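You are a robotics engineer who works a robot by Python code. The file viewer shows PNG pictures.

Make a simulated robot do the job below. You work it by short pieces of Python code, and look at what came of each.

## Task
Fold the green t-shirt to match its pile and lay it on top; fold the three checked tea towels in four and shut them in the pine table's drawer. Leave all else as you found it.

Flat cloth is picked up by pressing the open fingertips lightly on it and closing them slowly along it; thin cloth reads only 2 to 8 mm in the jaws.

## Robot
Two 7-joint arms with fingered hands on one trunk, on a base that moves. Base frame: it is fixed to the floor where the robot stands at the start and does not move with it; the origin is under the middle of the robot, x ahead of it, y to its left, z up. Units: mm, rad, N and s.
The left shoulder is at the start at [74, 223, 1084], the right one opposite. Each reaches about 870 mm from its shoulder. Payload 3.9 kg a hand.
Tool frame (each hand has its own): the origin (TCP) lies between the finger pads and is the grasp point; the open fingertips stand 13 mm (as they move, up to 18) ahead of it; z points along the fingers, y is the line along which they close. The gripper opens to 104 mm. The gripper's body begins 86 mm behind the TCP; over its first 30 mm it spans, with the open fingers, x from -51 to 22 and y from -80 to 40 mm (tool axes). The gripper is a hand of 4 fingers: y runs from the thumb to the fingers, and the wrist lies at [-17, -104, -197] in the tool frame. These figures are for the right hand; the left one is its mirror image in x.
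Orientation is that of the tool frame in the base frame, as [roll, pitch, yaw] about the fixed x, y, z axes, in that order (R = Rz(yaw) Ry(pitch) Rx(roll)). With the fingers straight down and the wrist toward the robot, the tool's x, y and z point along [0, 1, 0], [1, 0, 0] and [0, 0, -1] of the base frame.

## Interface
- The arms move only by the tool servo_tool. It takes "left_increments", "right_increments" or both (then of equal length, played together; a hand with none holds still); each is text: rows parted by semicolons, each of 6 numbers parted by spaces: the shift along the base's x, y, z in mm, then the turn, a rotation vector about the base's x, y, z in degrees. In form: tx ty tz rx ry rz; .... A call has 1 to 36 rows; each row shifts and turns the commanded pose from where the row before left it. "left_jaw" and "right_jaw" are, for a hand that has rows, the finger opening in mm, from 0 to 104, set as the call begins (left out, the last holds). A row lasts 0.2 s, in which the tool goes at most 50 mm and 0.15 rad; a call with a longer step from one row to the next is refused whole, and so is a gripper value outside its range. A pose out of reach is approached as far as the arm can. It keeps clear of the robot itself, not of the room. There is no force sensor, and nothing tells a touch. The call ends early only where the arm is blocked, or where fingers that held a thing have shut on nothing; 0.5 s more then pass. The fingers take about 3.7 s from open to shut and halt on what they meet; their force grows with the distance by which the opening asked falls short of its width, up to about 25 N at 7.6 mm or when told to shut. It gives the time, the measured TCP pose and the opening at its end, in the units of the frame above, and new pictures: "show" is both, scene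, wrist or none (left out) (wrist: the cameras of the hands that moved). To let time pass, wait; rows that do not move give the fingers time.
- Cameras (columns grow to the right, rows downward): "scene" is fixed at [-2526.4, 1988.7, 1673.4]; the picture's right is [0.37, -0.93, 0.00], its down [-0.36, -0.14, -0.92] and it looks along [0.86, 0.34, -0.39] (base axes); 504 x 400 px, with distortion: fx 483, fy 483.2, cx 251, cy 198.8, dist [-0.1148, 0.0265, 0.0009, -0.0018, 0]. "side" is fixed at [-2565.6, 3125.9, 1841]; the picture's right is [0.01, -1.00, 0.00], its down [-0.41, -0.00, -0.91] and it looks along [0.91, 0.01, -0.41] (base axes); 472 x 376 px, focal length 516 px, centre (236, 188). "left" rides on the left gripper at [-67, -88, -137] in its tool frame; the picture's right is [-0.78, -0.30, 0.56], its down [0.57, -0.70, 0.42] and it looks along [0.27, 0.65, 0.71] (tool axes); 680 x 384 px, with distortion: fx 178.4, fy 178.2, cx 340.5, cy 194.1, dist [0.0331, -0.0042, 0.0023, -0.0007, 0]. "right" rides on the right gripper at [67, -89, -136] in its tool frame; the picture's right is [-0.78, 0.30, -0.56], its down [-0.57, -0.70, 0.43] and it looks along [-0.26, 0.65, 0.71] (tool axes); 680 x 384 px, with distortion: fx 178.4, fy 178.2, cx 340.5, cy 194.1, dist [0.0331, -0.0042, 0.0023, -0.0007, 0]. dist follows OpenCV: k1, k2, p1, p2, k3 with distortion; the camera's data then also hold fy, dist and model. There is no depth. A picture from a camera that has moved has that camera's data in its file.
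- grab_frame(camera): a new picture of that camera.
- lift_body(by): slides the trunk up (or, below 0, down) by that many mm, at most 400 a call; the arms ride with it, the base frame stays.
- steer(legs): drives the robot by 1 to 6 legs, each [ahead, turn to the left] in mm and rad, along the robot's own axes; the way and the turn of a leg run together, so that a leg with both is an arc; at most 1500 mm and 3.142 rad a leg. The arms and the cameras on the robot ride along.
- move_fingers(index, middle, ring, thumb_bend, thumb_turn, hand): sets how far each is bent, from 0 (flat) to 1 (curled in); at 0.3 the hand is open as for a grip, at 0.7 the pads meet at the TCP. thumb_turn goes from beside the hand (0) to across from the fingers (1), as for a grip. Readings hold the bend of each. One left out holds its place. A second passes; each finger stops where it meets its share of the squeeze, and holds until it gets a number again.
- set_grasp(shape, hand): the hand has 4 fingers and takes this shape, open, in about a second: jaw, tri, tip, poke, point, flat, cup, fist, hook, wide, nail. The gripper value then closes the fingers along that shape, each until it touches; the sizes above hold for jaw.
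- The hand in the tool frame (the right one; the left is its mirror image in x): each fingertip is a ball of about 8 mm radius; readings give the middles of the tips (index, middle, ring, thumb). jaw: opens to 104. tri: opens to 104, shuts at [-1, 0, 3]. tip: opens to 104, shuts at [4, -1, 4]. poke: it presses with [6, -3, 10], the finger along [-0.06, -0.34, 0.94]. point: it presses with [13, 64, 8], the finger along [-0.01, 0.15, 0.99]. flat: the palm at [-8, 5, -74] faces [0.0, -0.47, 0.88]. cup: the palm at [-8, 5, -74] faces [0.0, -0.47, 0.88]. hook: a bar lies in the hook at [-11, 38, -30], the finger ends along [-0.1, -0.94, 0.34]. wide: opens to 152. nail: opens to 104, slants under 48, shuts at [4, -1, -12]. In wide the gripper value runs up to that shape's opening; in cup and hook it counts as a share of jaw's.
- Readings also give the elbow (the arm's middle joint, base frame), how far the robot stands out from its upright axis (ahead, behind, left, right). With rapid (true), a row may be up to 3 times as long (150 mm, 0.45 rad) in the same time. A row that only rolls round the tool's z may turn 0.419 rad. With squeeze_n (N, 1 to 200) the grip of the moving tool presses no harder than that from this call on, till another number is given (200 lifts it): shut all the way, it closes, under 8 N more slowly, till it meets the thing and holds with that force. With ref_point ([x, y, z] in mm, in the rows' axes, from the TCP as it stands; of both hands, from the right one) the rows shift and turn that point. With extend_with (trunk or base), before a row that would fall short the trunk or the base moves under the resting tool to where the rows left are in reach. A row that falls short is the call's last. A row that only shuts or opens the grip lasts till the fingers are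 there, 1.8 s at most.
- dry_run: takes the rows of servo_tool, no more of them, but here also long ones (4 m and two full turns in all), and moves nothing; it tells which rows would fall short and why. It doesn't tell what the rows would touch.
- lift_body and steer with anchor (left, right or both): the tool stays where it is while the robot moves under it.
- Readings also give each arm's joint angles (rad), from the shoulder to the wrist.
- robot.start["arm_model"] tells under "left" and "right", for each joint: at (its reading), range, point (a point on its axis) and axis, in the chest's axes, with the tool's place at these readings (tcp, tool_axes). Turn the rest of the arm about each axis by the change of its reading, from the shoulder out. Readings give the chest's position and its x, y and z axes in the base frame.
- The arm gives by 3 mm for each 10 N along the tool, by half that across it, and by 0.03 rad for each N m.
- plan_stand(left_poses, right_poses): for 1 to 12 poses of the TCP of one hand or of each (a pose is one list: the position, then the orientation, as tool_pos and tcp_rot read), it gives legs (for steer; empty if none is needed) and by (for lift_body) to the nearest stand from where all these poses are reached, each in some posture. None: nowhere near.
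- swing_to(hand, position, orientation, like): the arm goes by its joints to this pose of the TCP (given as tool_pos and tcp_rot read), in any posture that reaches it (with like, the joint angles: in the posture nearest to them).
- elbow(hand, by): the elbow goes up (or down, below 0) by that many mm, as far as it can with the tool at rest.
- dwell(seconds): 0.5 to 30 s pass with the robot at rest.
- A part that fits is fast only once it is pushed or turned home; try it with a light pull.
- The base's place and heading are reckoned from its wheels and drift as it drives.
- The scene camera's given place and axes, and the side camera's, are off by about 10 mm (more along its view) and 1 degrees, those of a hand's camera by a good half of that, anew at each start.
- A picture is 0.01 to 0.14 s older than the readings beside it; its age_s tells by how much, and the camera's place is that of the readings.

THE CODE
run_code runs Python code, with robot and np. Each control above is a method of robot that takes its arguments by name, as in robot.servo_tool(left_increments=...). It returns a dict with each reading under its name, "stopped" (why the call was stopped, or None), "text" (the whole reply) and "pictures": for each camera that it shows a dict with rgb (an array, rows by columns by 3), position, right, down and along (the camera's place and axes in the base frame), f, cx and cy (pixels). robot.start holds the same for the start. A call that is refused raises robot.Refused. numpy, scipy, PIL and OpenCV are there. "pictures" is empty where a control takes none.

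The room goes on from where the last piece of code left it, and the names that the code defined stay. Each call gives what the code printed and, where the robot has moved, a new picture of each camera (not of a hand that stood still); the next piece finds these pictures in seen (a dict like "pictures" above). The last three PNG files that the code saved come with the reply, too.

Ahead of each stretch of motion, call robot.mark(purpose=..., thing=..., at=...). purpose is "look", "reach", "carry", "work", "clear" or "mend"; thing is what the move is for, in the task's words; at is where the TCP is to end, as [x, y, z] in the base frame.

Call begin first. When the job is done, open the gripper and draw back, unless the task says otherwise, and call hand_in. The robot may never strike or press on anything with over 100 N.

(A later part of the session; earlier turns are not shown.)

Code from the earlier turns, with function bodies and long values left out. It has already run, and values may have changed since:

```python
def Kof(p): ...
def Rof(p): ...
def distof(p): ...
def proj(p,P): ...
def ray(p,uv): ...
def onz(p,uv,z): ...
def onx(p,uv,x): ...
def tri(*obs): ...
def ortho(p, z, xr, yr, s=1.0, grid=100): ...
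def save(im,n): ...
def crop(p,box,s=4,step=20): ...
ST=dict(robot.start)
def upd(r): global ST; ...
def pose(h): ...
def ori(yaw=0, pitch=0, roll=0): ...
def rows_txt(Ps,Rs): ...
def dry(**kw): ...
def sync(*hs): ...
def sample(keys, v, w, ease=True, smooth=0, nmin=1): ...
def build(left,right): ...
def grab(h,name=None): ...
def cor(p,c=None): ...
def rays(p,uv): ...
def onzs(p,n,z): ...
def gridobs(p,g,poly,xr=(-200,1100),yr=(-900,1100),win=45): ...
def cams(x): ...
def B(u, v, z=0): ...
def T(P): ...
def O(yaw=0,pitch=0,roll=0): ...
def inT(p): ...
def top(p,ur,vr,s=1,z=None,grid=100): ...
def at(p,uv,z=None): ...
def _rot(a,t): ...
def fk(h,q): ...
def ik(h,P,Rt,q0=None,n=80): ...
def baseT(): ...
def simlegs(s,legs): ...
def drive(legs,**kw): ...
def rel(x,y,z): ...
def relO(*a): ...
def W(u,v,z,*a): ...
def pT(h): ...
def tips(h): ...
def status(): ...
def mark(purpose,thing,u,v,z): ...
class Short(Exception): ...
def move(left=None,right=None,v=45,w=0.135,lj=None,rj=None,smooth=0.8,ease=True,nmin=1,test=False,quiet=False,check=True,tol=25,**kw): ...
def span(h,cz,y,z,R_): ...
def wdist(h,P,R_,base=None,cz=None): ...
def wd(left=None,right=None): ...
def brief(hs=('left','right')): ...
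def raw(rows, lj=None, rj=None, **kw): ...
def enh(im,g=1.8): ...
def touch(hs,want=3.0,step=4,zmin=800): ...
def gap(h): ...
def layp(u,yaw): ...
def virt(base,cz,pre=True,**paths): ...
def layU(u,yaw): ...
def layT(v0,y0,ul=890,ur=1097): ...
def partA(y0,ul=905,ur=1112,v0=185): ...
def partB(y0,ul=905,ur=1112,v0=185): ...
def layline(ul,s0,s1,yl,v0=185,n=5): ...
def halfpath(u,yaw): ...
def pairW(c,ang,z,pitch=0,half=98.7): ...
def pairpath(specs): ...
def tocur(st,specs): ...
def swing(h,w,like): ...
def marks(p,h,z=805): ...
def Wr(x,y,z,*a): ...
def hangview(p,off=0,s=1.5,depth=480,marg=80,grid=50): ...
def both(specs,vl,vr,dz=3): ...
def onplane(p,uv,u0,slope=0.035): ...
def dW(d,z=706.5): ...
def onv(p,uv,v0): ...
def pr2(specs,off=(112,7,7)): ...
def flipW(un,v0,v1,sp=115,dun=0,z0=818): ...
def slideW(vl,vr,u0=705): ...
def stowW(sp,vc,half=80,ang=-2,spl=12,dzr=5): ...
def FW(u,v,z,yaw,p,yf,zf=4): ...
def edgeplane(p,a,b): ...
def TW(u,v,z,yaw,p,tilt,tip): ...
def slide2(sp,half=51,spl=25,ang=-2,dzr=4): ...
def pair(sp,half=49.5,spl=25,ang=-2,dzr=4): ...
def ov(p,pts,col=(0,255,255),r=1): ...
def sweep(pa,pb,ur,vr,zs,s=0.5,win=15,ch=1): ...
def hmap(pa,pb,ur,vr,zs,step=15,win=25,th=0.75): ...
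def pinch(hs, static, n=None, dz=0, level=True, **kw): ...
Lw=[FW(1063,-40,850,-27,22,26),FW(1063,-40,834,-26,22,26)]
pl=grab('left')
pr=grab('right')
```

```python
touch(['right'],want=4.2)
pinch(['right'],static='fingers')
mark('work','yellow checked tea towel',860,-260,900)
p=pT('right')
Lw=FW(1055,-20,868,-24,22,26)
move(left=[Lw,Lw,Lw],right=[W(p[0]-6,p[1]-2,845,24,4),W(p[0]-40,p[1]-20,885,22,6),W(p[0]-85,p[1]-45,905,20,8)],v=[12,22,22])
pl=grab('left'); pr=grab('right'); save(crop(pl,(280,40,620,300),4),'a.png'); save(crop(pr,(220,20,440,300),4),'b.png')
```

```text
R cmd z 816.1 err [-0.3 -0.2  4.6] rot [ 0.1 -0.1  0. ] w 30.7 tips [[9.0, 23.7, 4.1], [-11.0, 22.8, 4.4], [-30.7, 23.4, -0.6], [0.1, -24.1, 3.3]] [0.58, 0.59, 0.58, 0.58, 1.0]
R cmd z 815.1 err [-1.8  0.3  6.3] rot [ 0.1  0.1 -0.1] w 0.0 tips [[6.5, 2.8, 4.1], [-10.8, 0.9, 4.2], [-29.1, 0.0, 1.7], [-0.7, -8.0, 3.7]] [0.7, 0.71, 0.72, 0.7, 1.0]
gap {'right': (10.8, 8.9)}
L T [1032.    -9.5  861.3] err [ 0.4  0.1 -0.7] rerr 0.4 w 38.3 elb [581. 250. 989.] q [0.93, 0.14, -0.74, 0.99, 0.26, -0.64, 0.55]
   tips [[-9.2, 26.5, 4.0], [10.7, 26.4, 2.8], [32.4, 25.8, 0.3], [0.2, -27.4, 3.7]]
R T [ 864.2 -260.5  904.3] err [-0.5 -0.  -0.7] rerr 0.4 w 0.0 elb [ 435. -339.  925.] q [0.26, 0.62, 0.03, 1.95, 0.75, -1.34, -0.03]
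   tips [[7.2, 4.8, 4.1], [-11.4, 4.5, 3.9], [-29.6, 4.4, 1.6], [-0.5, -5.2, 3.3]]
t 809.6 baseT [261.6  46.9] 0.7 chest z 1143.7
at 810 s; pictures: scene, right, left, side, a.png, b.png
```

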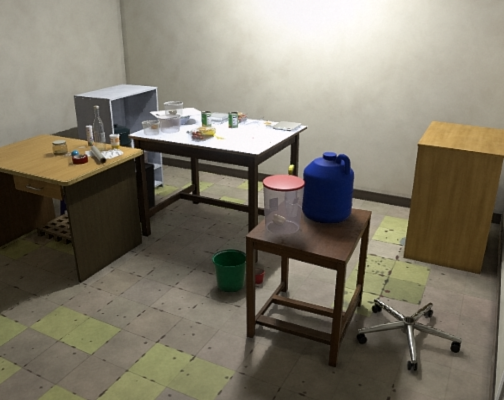

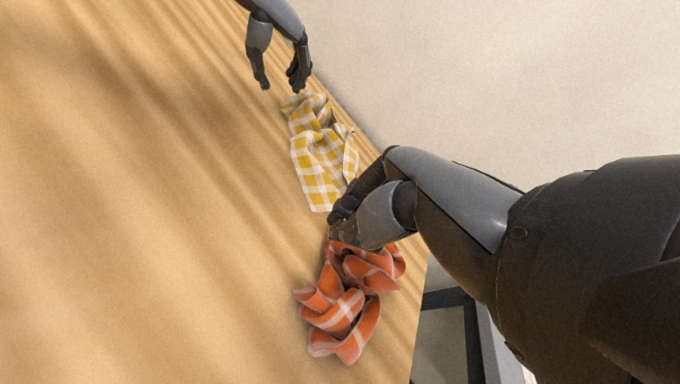

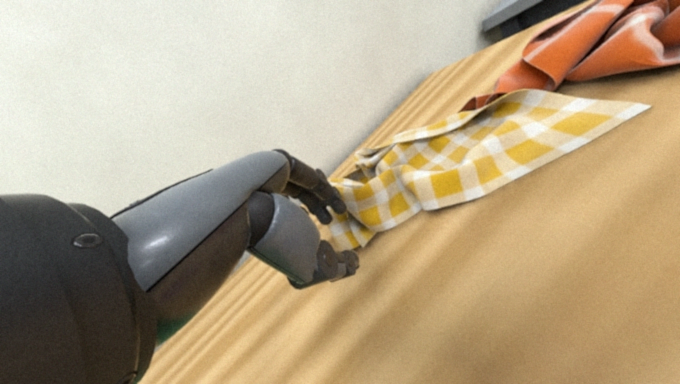

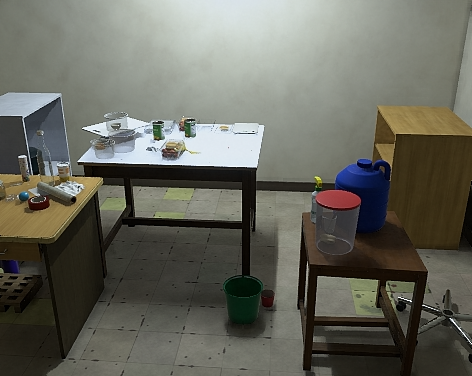

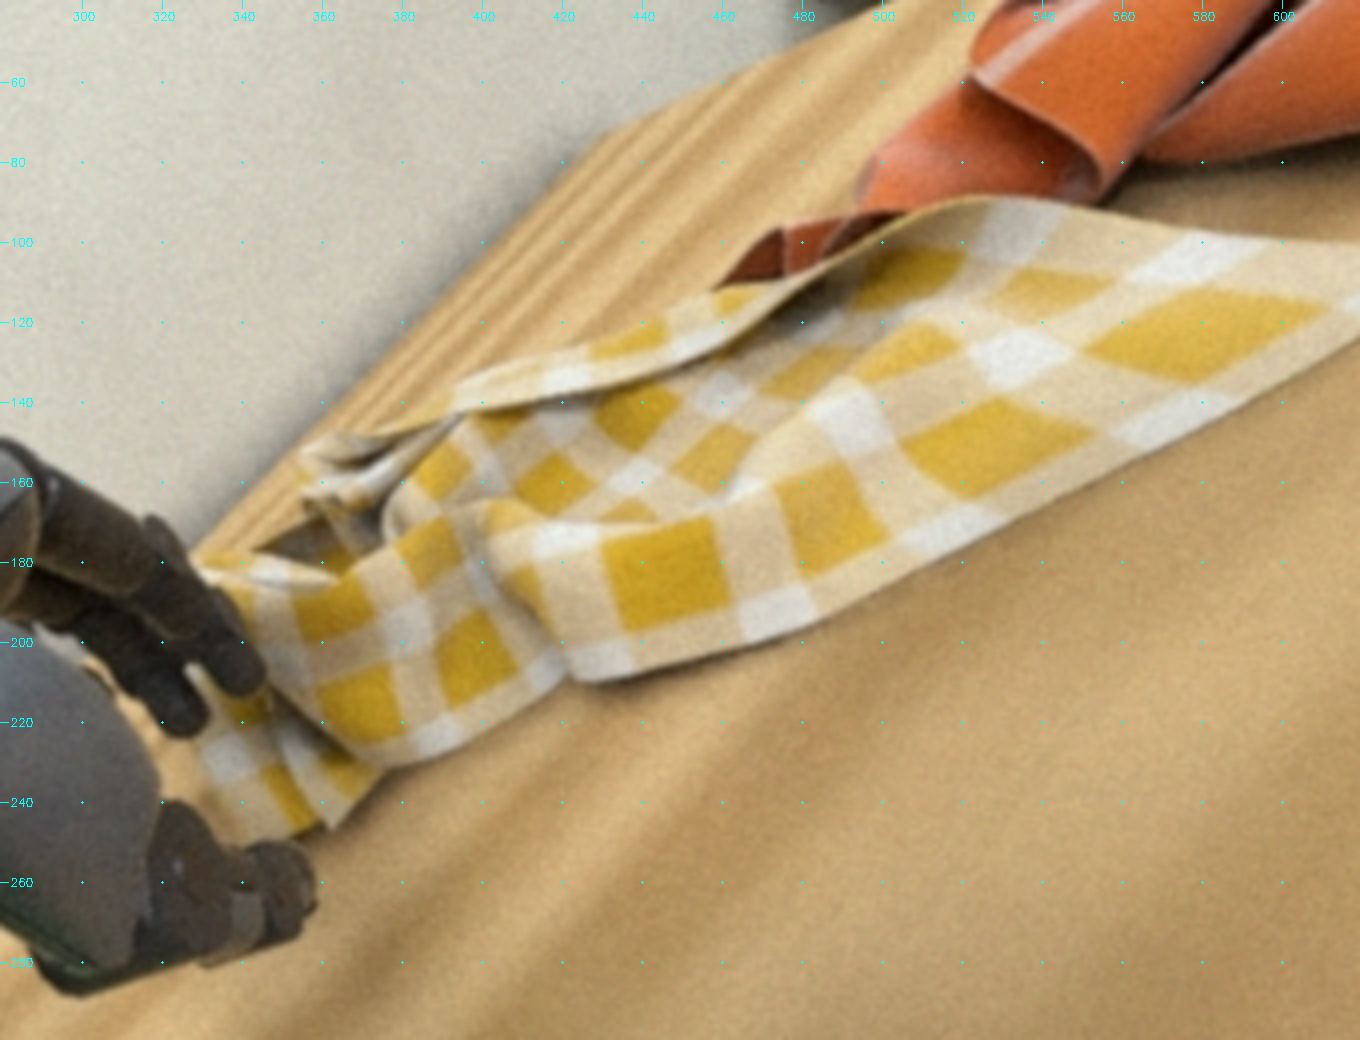

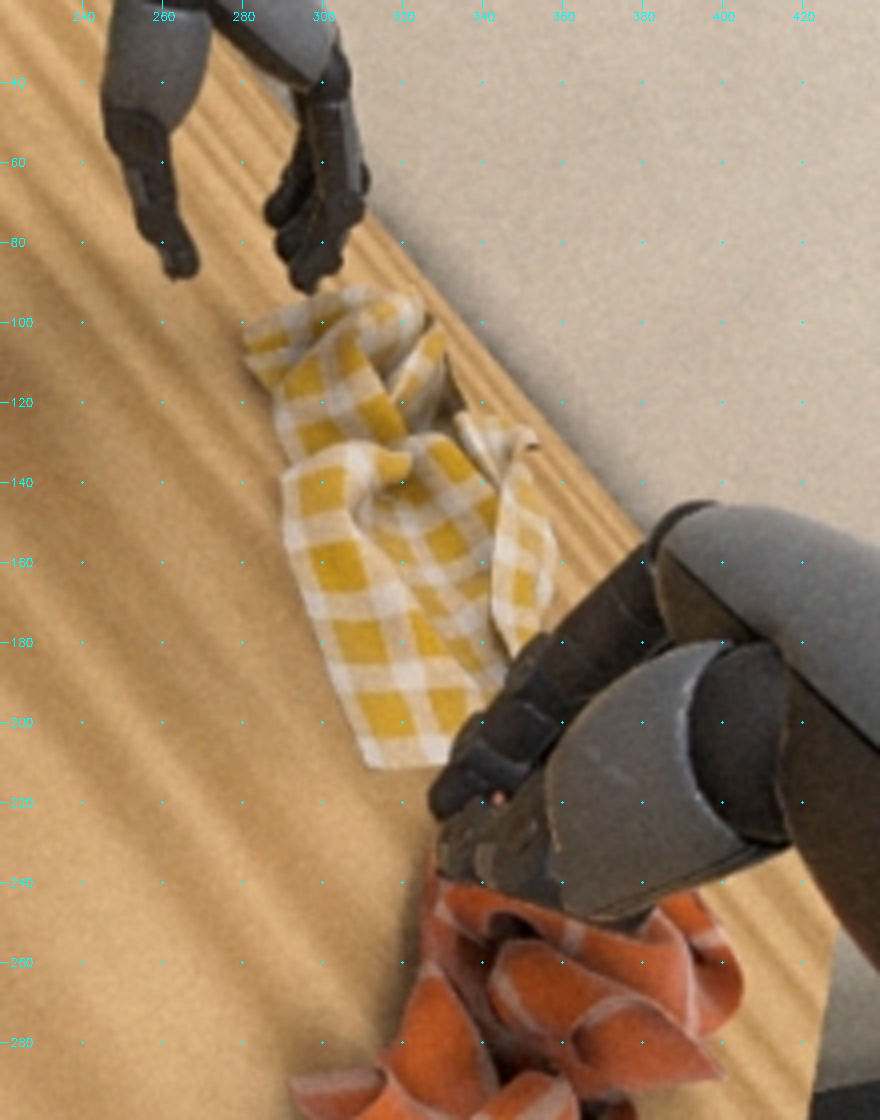

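```python
mark('mend','yellow checked tea towel',946,-221,818)
move(right=[FW(945,-225,868,22,2,25),FW(968,-211,838,22,0,25),FW(968,-211,820,22,0,25)],rj=35,v=[22,20,10],quiet=True)
touch(['right'],want=4.5)
print(np.round(tips('right')))
pl0=grab('left')
pinch(['right'],static='fingers')
pl=grab('left'); pr=grab('right'); save(np.hstack([crop(pl0,(520,30,680,170),4),crop(pl,(520,30,680,170),4)]),'a.png'); save(crop(pr,(260,140,420,300),5),'b.png')
```

```text
R cmd z 816.0 err [0.  0.1 3.8] rot [ 0.4 -0.4  0.1] w 33.9 tips [[9.1, 24.8, 3.7], [-10.8, 24.8, 4.7], [-31.4, 25.8, -0.7], [-1.0, -26.1, 3.4]] [0.57, 0.57, 0.57, 0.58, 1.0]
[[ 964. -202.  816.]
 [ 972. -221.  815.]
 [ 981. -240.  821.]
 [ 921. -231.  816.]]
R cmd z 816.0 err [ 0.3 -0.   4.2] rot [ 0.3 -0.3  0.2] w 0.0 tips [[7.0, 2.8, 4.5], [-11.7, 2.4, 4.2], [-29.0, 0.4, 0.2], [-0.2, -7.5, 2.5]] [0.71, 0.71, 0.72, 0.7, 1.0]
gap {'right': (10.3, 9.9)}
at 815 s; pictures: scene, right, side, a.png, b.png
```

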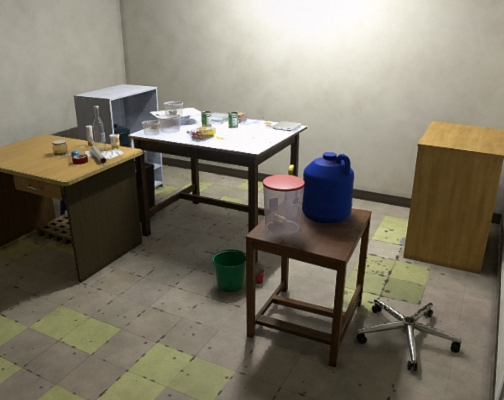

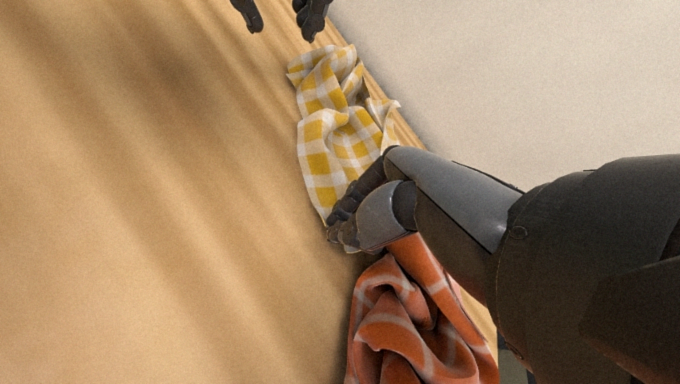

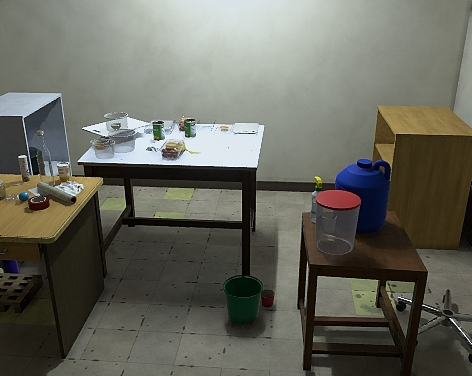

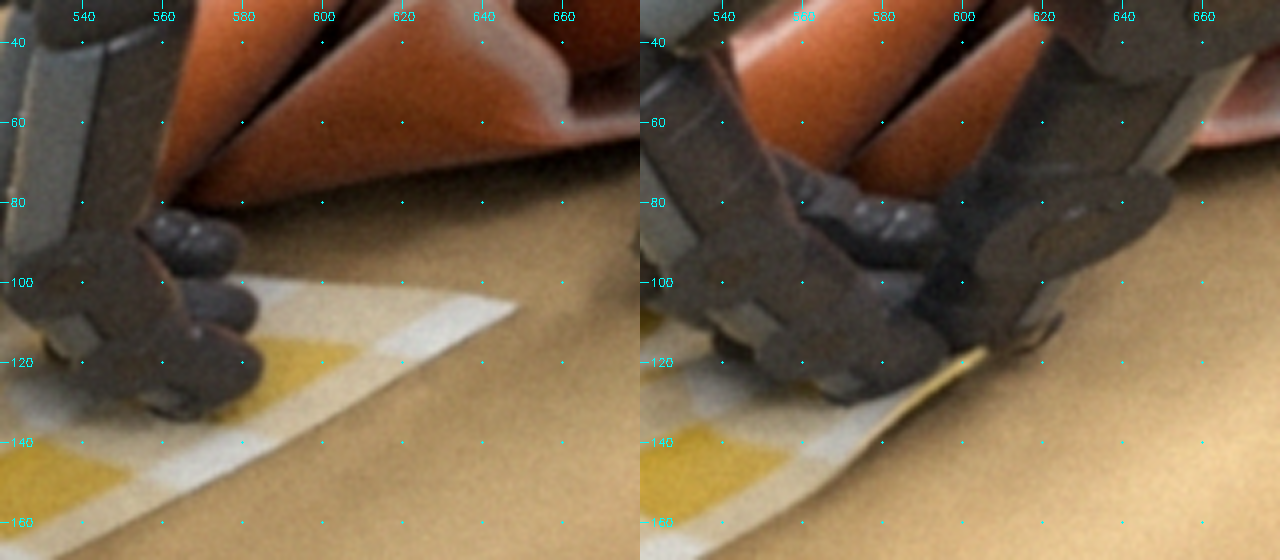

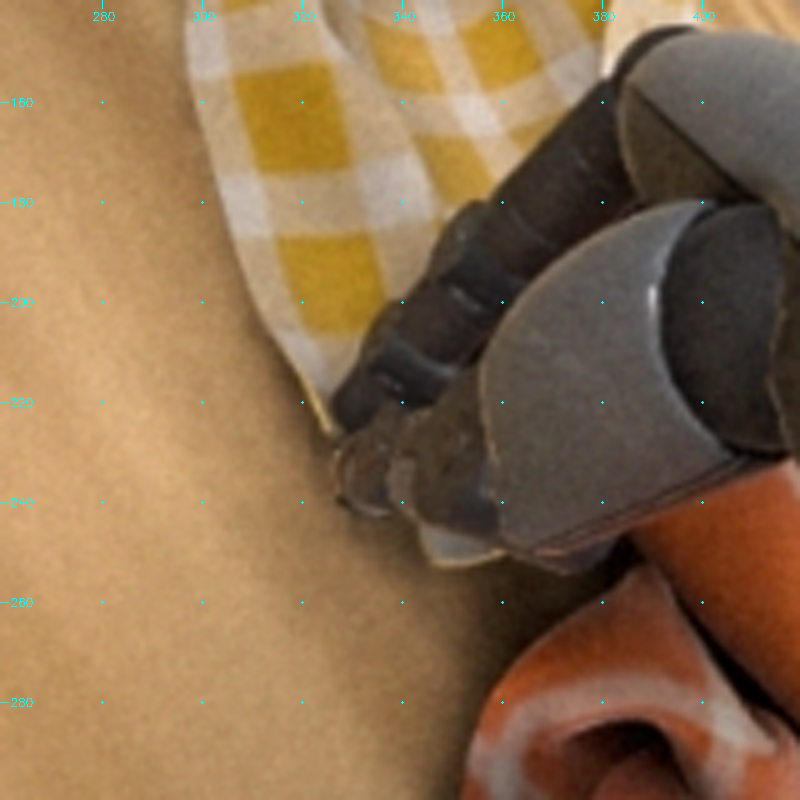

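```python
mark('work','yellow checked tea towel',875,-255,905)
p=pT('right')
move(right=[W(p[0]-6,p[1]-2,845,22,1),W(p[0]-40,p[1]-18,885,22,5),W(p[0]-90,p[1]-42,905,20,8)],v=[12,22,22])
pl=grab('left'); pr=grab('right'); save(crop(pl,(280,0,680,300),3),'a.png'); save(crop(pr,(220,20,440,300),4),'b.png')
```

```text
L T [1032.2   -9.6  861.5] err [ 0.6 -0.  -0.5] rerr 0.4 w 38.3 elb [581. 250. 987.] q [0.94, 0.14, -0.73, 0.99, 0.27, -0.65, 0.55]
   tips [[-9.2, 26.5, 4.0], [10.7, 26.4, 2.8], [32.4, 25.8, 0.3], [0.2, -27.4, 3.7]]
R T [ 870.2 -256.6  905.2] err [-0.5 -0.5  0.2] rerr 0.2 w 0.0 elb [ 442. -337.  925.] q [0.28, 0.62, 0.01, 1.93, 0.74, -1.34, -0.02]
   tips [[6.9, 5.2, 5.1], [-11.1, 5.9, 4.9], [-30.0, 3.9, -0.3], [-1.6, -3.7, 1.1]]
t 817.7 baseT [261.6  46.9] 0.7 chest z 1141.6
at 818 s; pictures: scene, right, side, a.png, b.png
```

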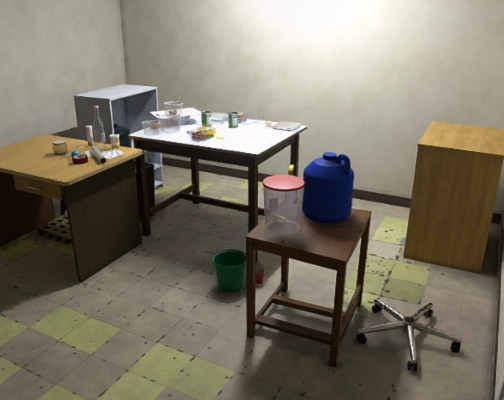

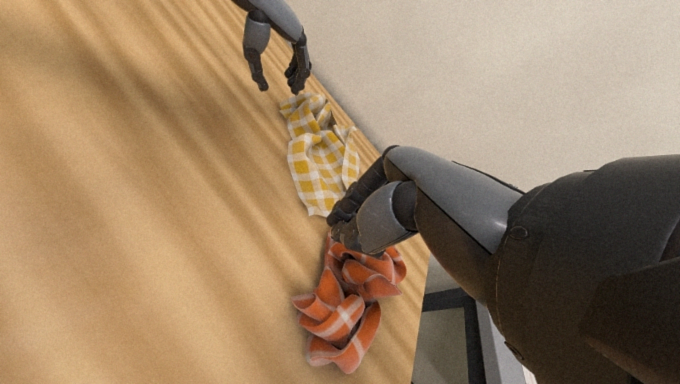

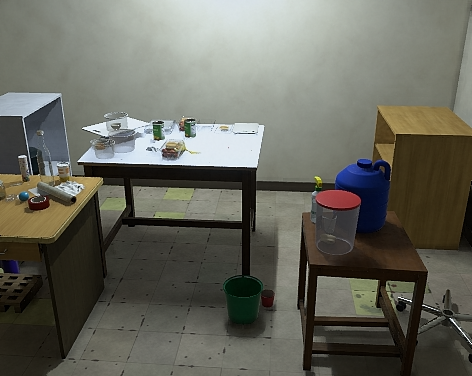

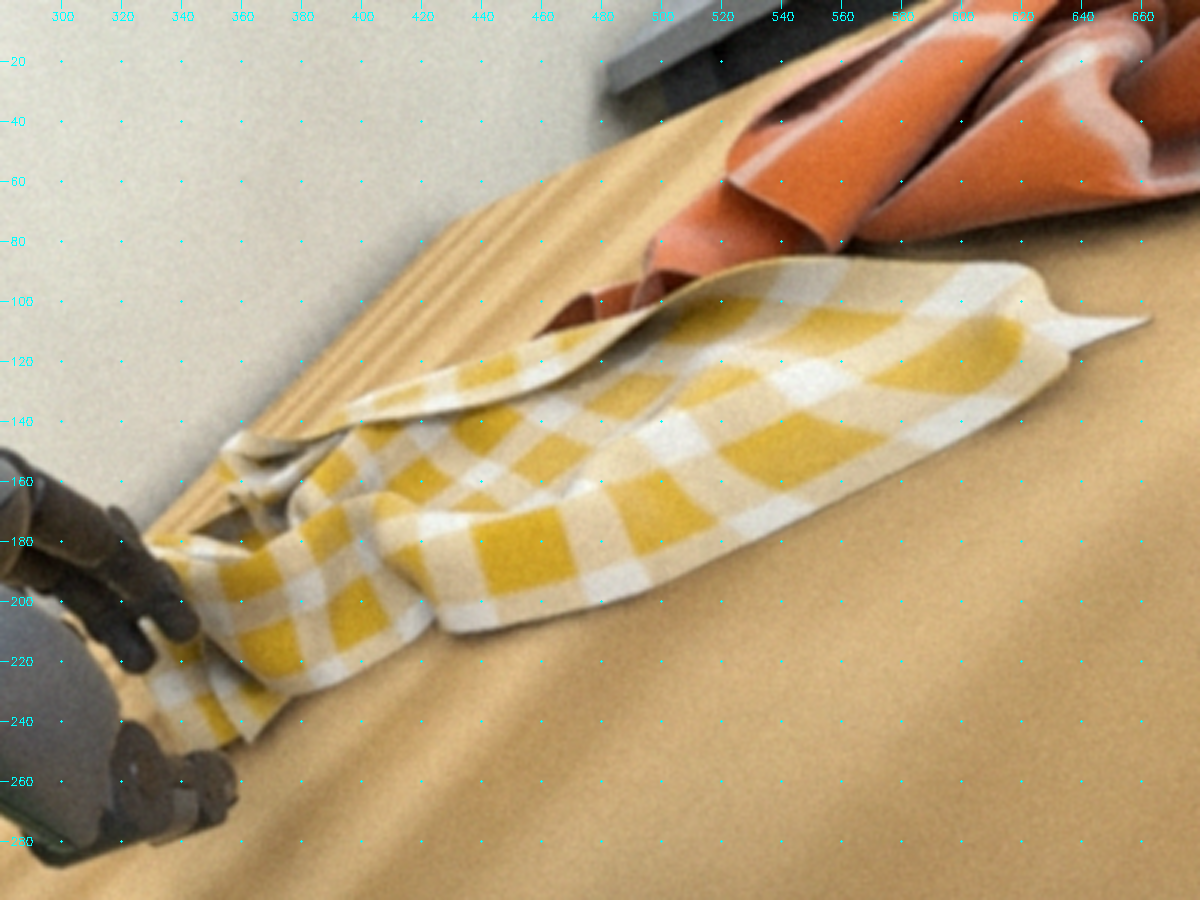

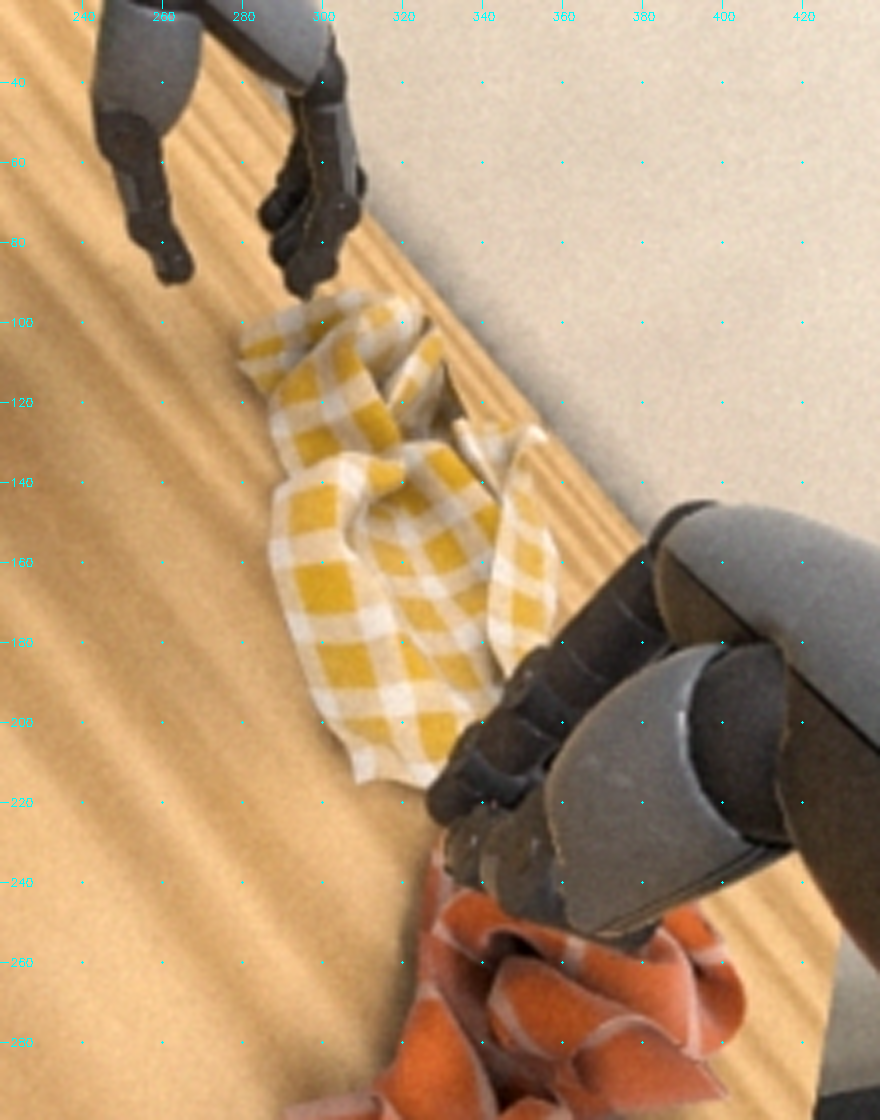

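```python
c=tri((inT(pl),(664,106)),(inT(pr),(309,215))); print(c, at(pr,(309,215),808))
save(top(pr,(880,1080),(-300,-100),4,z=810,grid=20),'b.png')
c=at(pr,(309,215),808); d=np.array([np.cos(np.radians(22)),np.sin(np.radians(22))]); f=c[:2]+52*d; print(f)
mark('mend','yellow checked tea towel',f[0]-10,f[1]-4,818)
move(right=[FW(f[0]-20,f[1]-12,872,22,2,30),FW(f[0],f[1],842,22,0,30),FW(f[0],f[1],820,22,0,30)],rj=45,v=[22,20,10],quiet=True)
touch(['right'],want=4.5)
print(np.round(tips('right')))
pl0=grab('left')
pinch(['right'],static='fingers')
pl=grab('left'); pr=grab('right'); save(np.hstack([crop(pl0,(500,30,680,170),4),crop(pl,(500,30,680,170),4)]),'a.png'); save(crop(pr,(260,140,420,300),5),'c.png')
```

```text
(array([ 935.2, -224.2,  804.8]), array([0.6, 0.6])) [ 931.8 -224.2  808. ]
[ 980.  -204.7]
R cmd z 816.0 err [ 0.2 -0.2  3.7] rot [ 0.1 -0.7  0.2] w 45.2 tips [[10.2, 29.3, 4.2], [-11.4, 30.9, 2.9], [-32.1, 31.1, 0.6], [0.0, -31.0, 3.4]] [0.53, 0.53, 0.53, 0.53, 1.0]
[[ 976. -196.  816.]
 [ 985. -215.  817.]
 [ 993. -234.  820.]
 [ 924. -228.  816.]]
R cmd z 816.0 err [ 0.2 -0.3  4.7] rot [-0.  -0.3  0.3] w 0.0 tips [[6.9, 2.6, 4.0], [-11.6, 4.4, 3.3], [-28.4, 0.3, 0.5], [-0.5, -10.9, 3.3]] [0.7, 0.71, 0.72, 0.7, 1.0]
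gap {'right': (13.5, 15.3)}
at 824 s; pictures: scene, right, side, b.png, a.png, c.png
```

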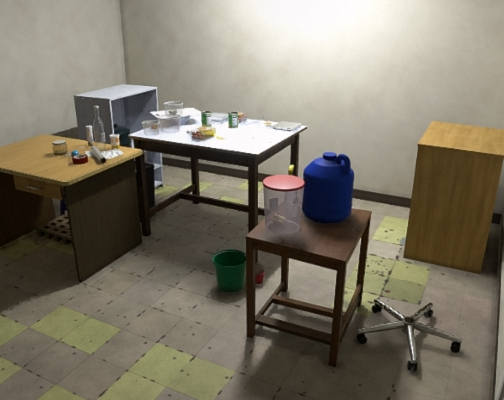

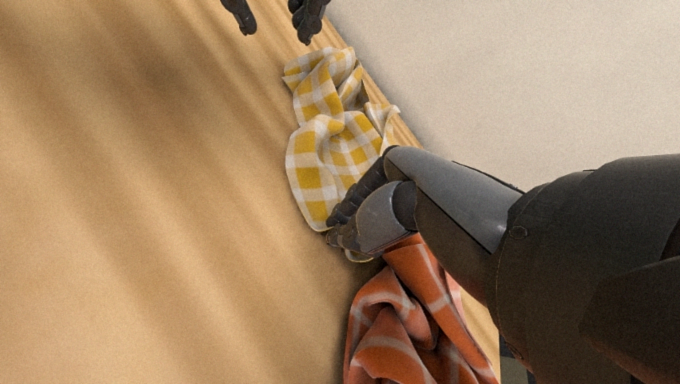

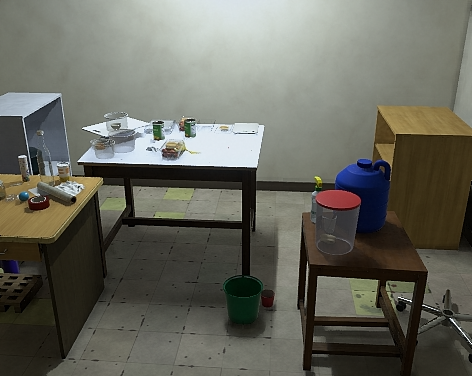

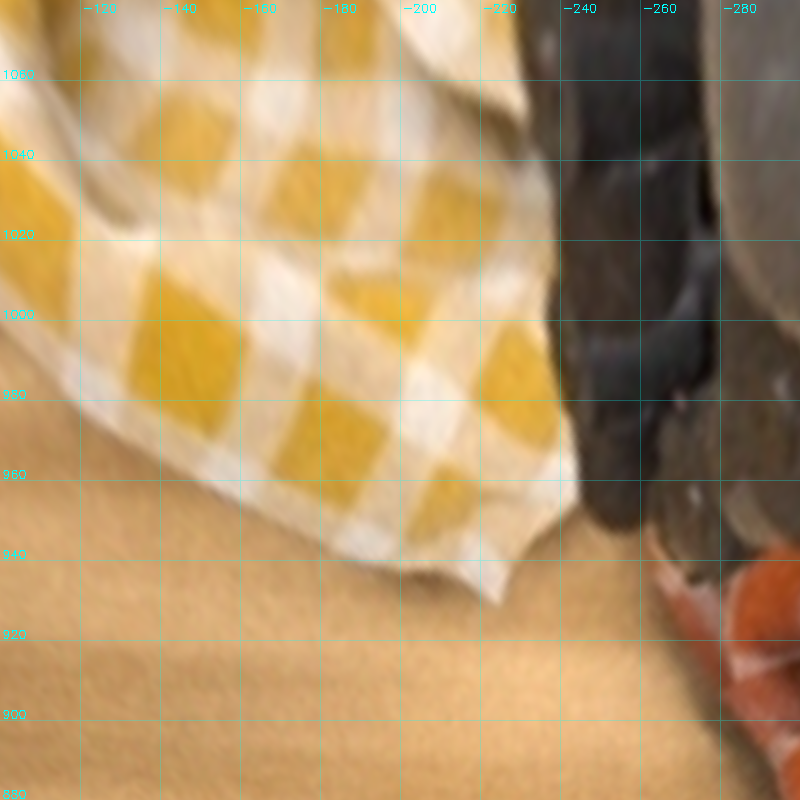

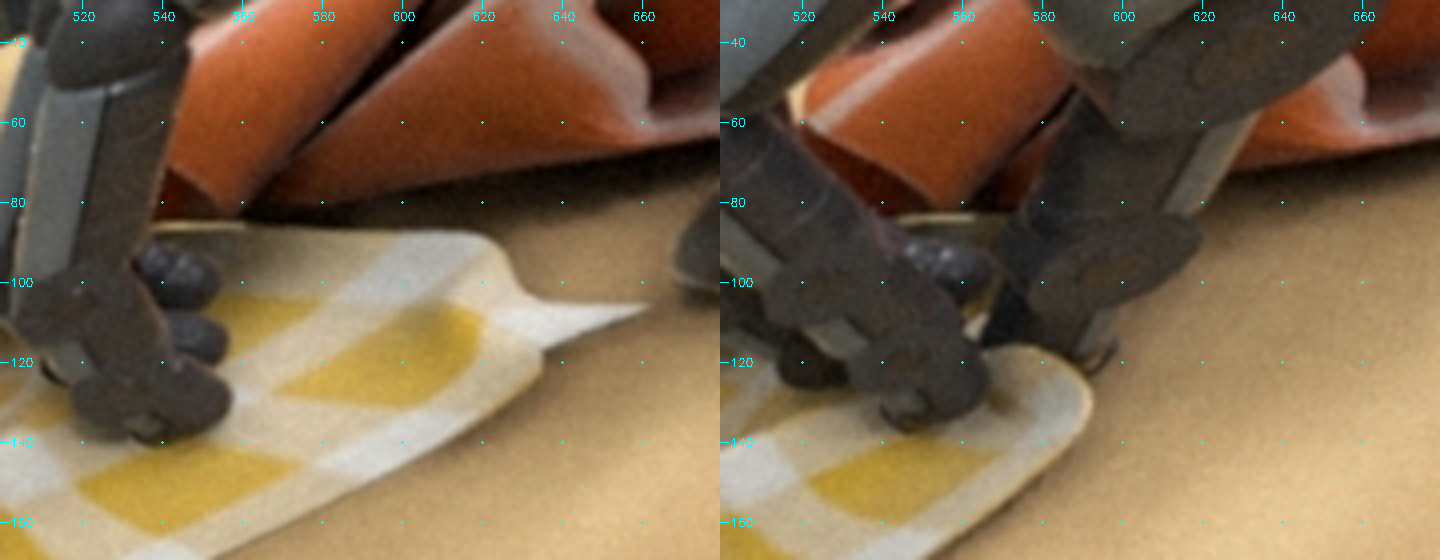

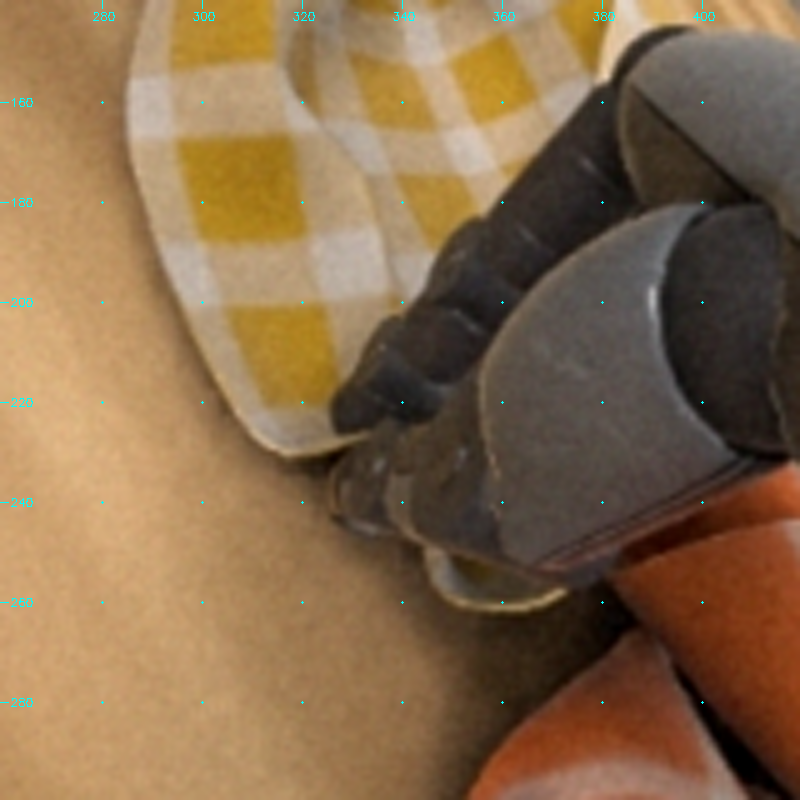

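```python
mark('work','yellow checked tea towel',885,-250,905)
p=pT('right')
move(right=[W(p[0]-3,p[1]-1,845,22,1)],v=10,quiet=True); print(gap('right'))
if max(gap('right'))>12:
    move(right=[W(p[0]-36,p[1]-18,885,22,5),W(p[0]-90,p[1]-42,905,20,8)],v=20)
pl=grab('left'); pr=grab('right'); save(crop(pl,(280,0,680,300),3),'a.png'); save(crop(pr,(220,20,440,300),4),'b.png'); print(gap('right'))
```

```text
(11.1, 12.9)
L T [1031.9   -9.6  861.2] err [ 0.3 -0.  -0.8] rerr 0.4 w 38.3 elb [581. 250. 987.] q [0.94, 0.14, -0.73, 0.99, 0.26, -0.65, 0.55]
   tips [[-9.2, 26.5, 4.0], [10.7, 26.4, 2.8], [32.4, 25.8, 0.3], [0.2, -27.4, 3.7]]
R T [ 883.4 -250.7  904.7] err [ 0.3 -0.8 -0.3] rerr 0.1 w 0.0 elb [ 453. -336.  929.] q [0.32, 0.62, -0.02, 1.88, 0.74, -1.32, -0.01]
   tips [[6.9, 2.6, 4.0], [-10.6, 4.4, 4.5], [-28.4, 0.3, 0.5], [-1.7, -8.5, 3.8]]
t 827.1 baseT [261.6  46.9] 0.7 chest z 1141.7
(11.1, 12.9)
at 827 s; pictures: scene, right, side, a.png, b.png
```

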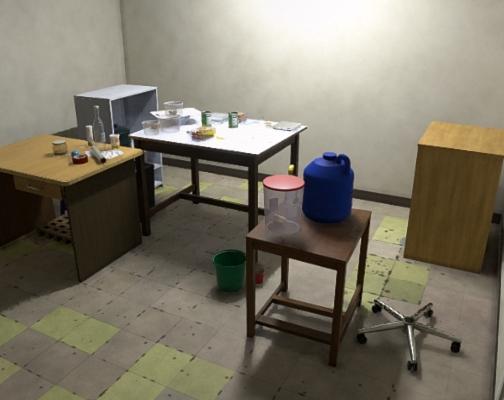

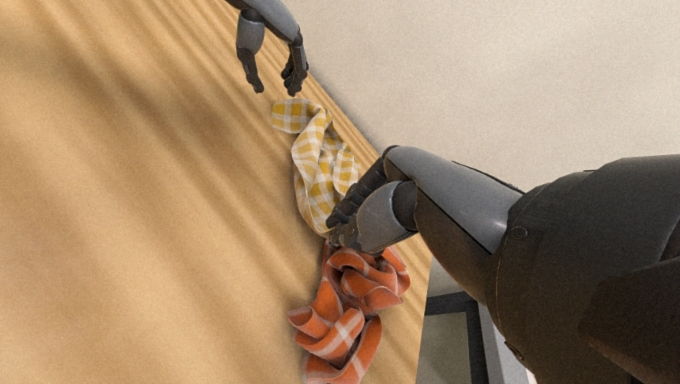

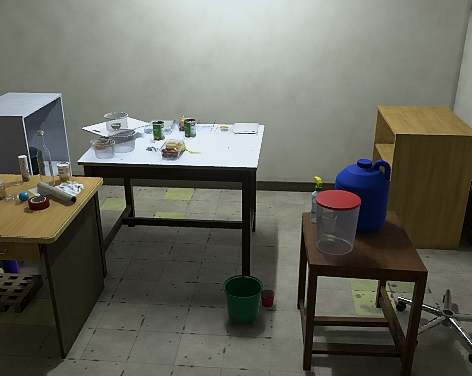

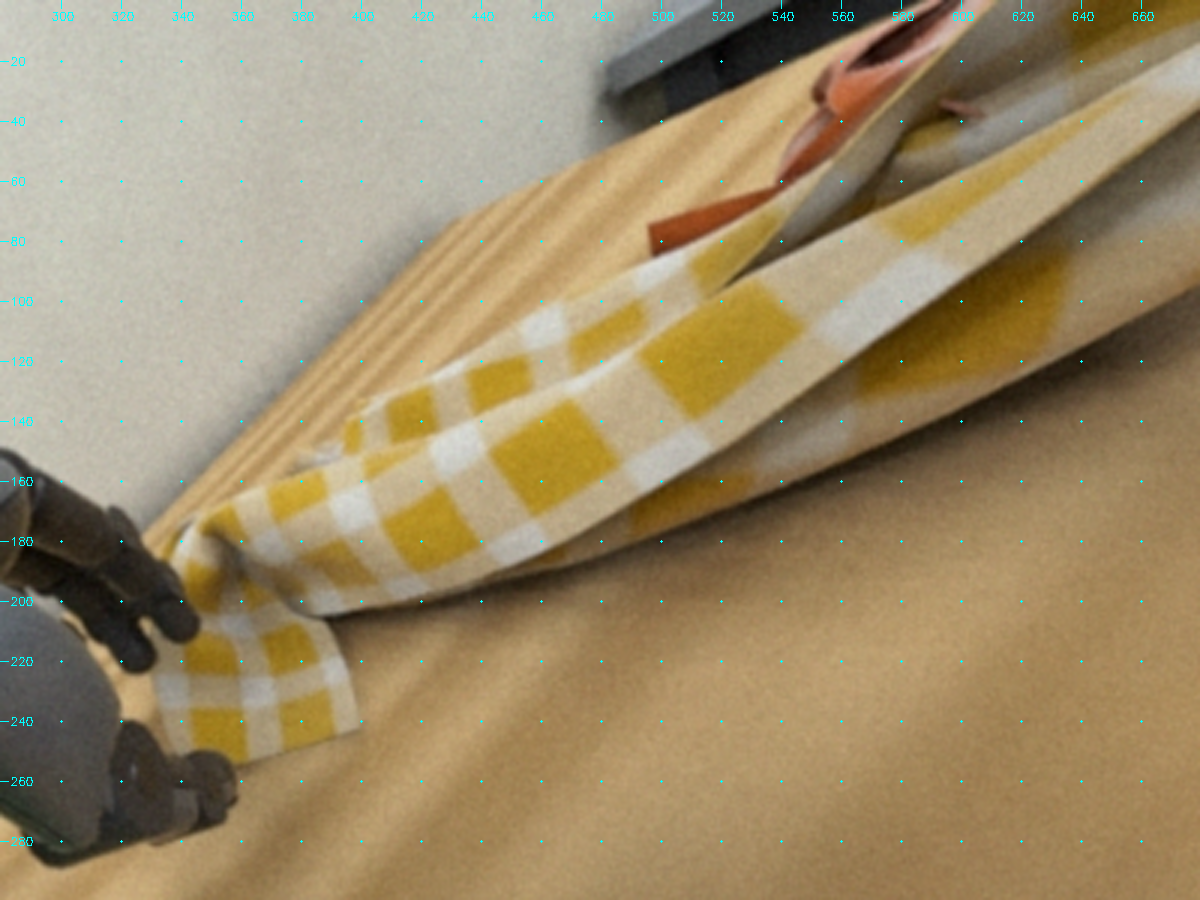

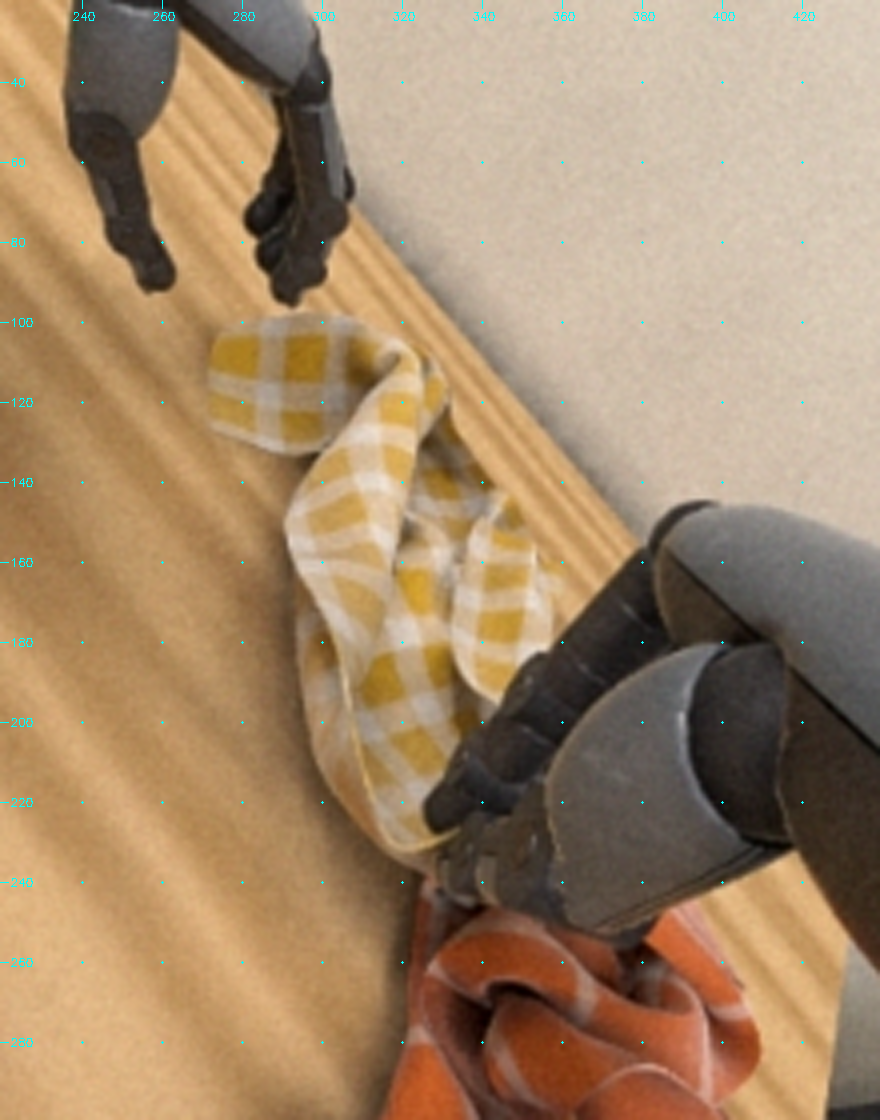

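```python
print(tri((inT(pl),(399,243)),(inT(pr),(272,126))), tri((inT(pl),(340,258)),(inT(pr),(274,103))), tri((inT(pl),(393,222)),(inT(pr),(286,131))),tri((inT(pl),(366,229)),(inT(pr),(287,117))))
save(top(pl,(900,1200),(-220,60),3,z=812,grid=20),'a.png'); save(top(pr,(900,1200),(-220,60),3,z=812,grid=20),'b.png')
```

```text
(array([1019.2,  -44.4,  809.7]), array([0.4, 0.4])) (array([1073.2,   12.5,  809.8]), array([0.4, 0.4])) (array([1042.8,  -60. ,  809.9]), array([1.5, 1.5])) (array([1062.8,  -34.5,  818. ]), array([0.5, 0.5]))
at 827 s; pictures: a.png, b.png
```

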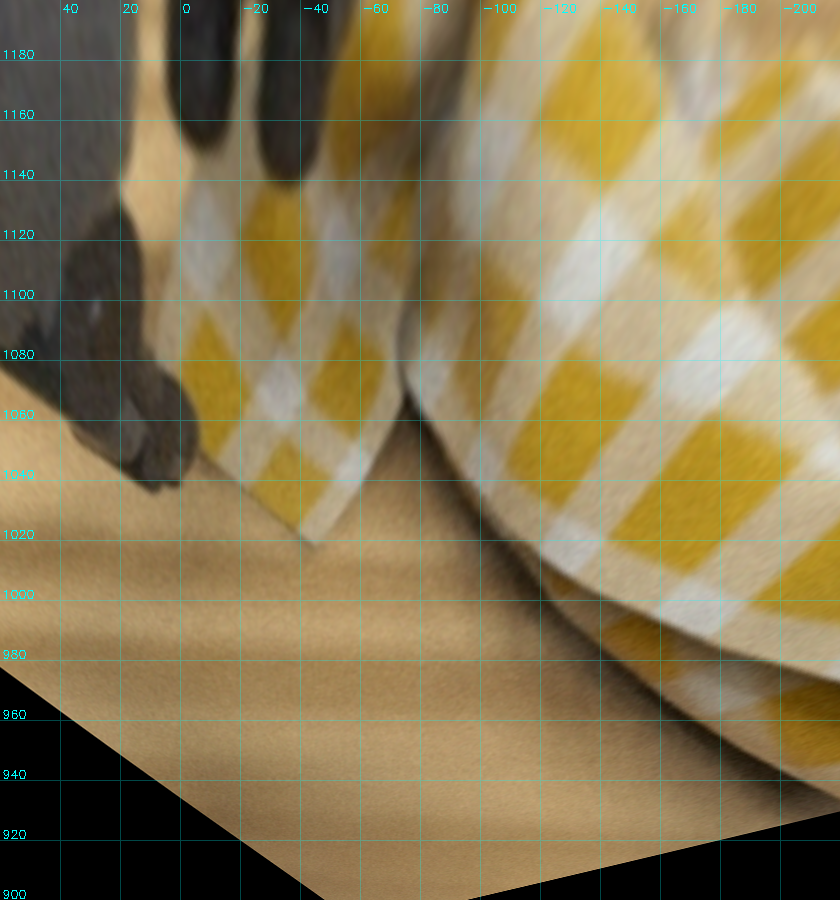

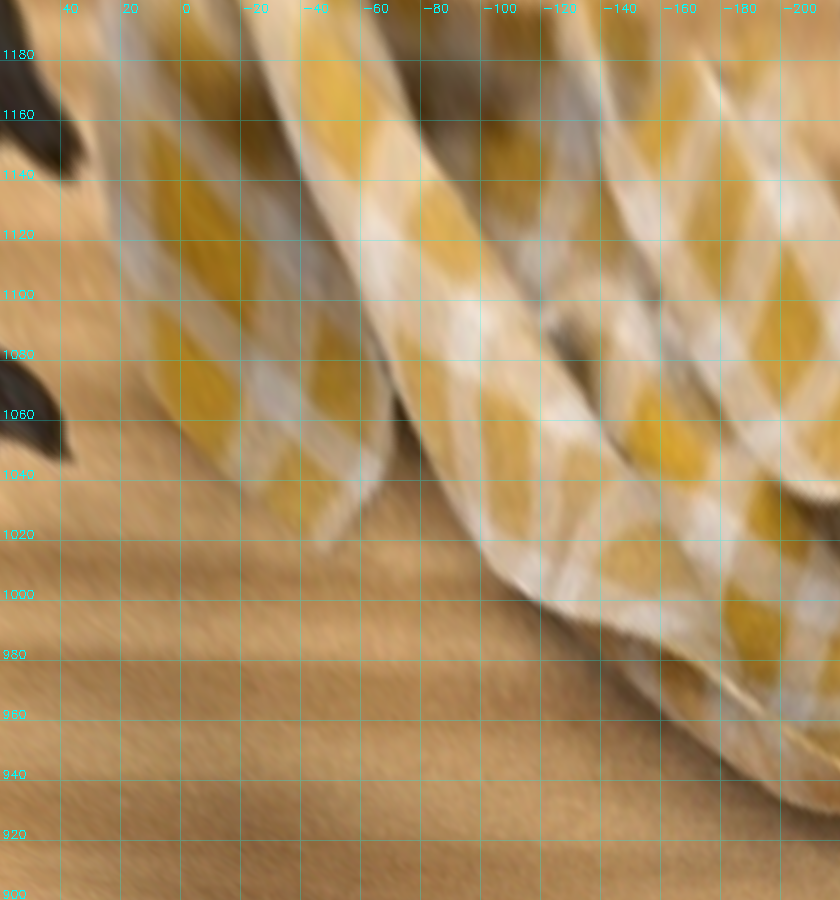

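```python
for p in (2,8,14):
  for b in ((261.6,46.9,0.7),(270,46,-8),(270,46,-14)):
    Lw=[FW(1066,-40,850,0,p,30),FW(1068,-40,812+p,0,p,30),FW(1068,-40,811,0,p,8)]
    print(p,b,virt(b,1142,pre=False,left=Lw)[:150])
```

```text
2 (261.6, 46.9, 0.7) left hand would fall short: row 1, 2, 3 (row 1: the arm is stretched; short by 6.0 mm and 0.105 rad; no clear posture reaches the last pose from here;
2 (270, 46, -8) every row is in reach
2 (270, 46, -14) every row is in reach
8 (261.6, 46.9, 0.7) left hand would fall short: row 2, 3 (row 2: the arm is stretched; short by 20.0 mm and 0.0 rad; no clear posture reaches the last pose from here; it 
8 (270, 46, -8) every row is in reach
8 (270, 46, -14) every row is in reach
14 (261.6, 46.9, 0.7) left hand would fall short: row 3 (row 3: the arm is stretched; short by 22.0 mm and 0.0 rad; the last pose is in reach with the trunk moved by -100.0
14 (270, 46, -8) every row is in reach
14 (270, 46, -14) every row is in reach
at 827 s; pictures: scene, side
```

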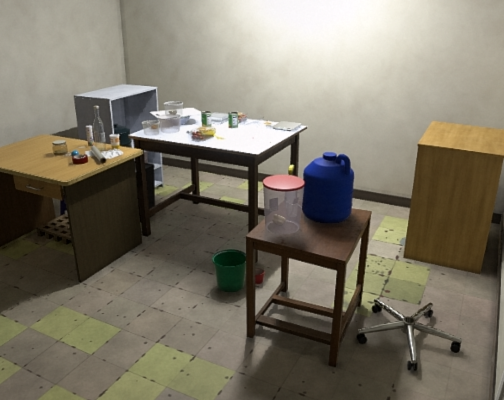

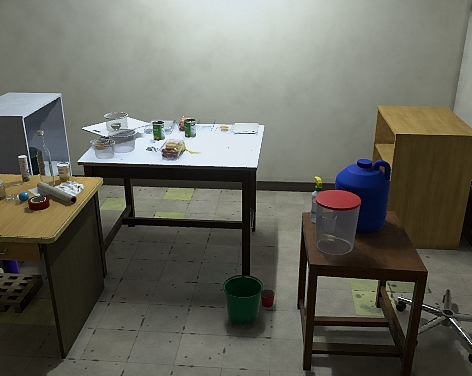

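```python
mark('reach','yellow checked tea towel',1045,-42,815)
drive([[8,np.radians(-9)]],anchor='both')
move(left=[FW(1062,-34,858,-10,10,30),FW(1068,-39,838,0,3,30),FW(1068,-39,818,0,2,30)],lj=45,v=[20,15,10],quiet=True)
touch(['left'],want=4.5)
print(np.round(tips('left')))
pl=grab('left'); pr=grab('right'); save(crop(pl,(280,140,440,300),6),'a.png'); save(crop(pr,(220,40,380,200),6),'b.png')
```

```text
steer None baseT [264.7  47.2] -8.634406448388319 out [820.0, 240.0, 350.0, 430.0]
L cmd z 809.0 err [-0.5 -0.1  3.7] rot [-0.1 -0.3 -0.1] w 44.4 tips [[-10.1, 30.2, 3.9], [11.0, 30.2, 4.8], [32.5, 30.2, 0.1], [0.6, -31.7, 3.6]] [0.53, 0.53, 0.53, 0.53, 1.0]
[[1068.  -49.  810.]
 [1068.  -28.  809.]
 [1068.   -7.  814.]
 [1006.  -38.  808.]]
at 833 s; pictures: scene, left, side, a.png, b.png
```

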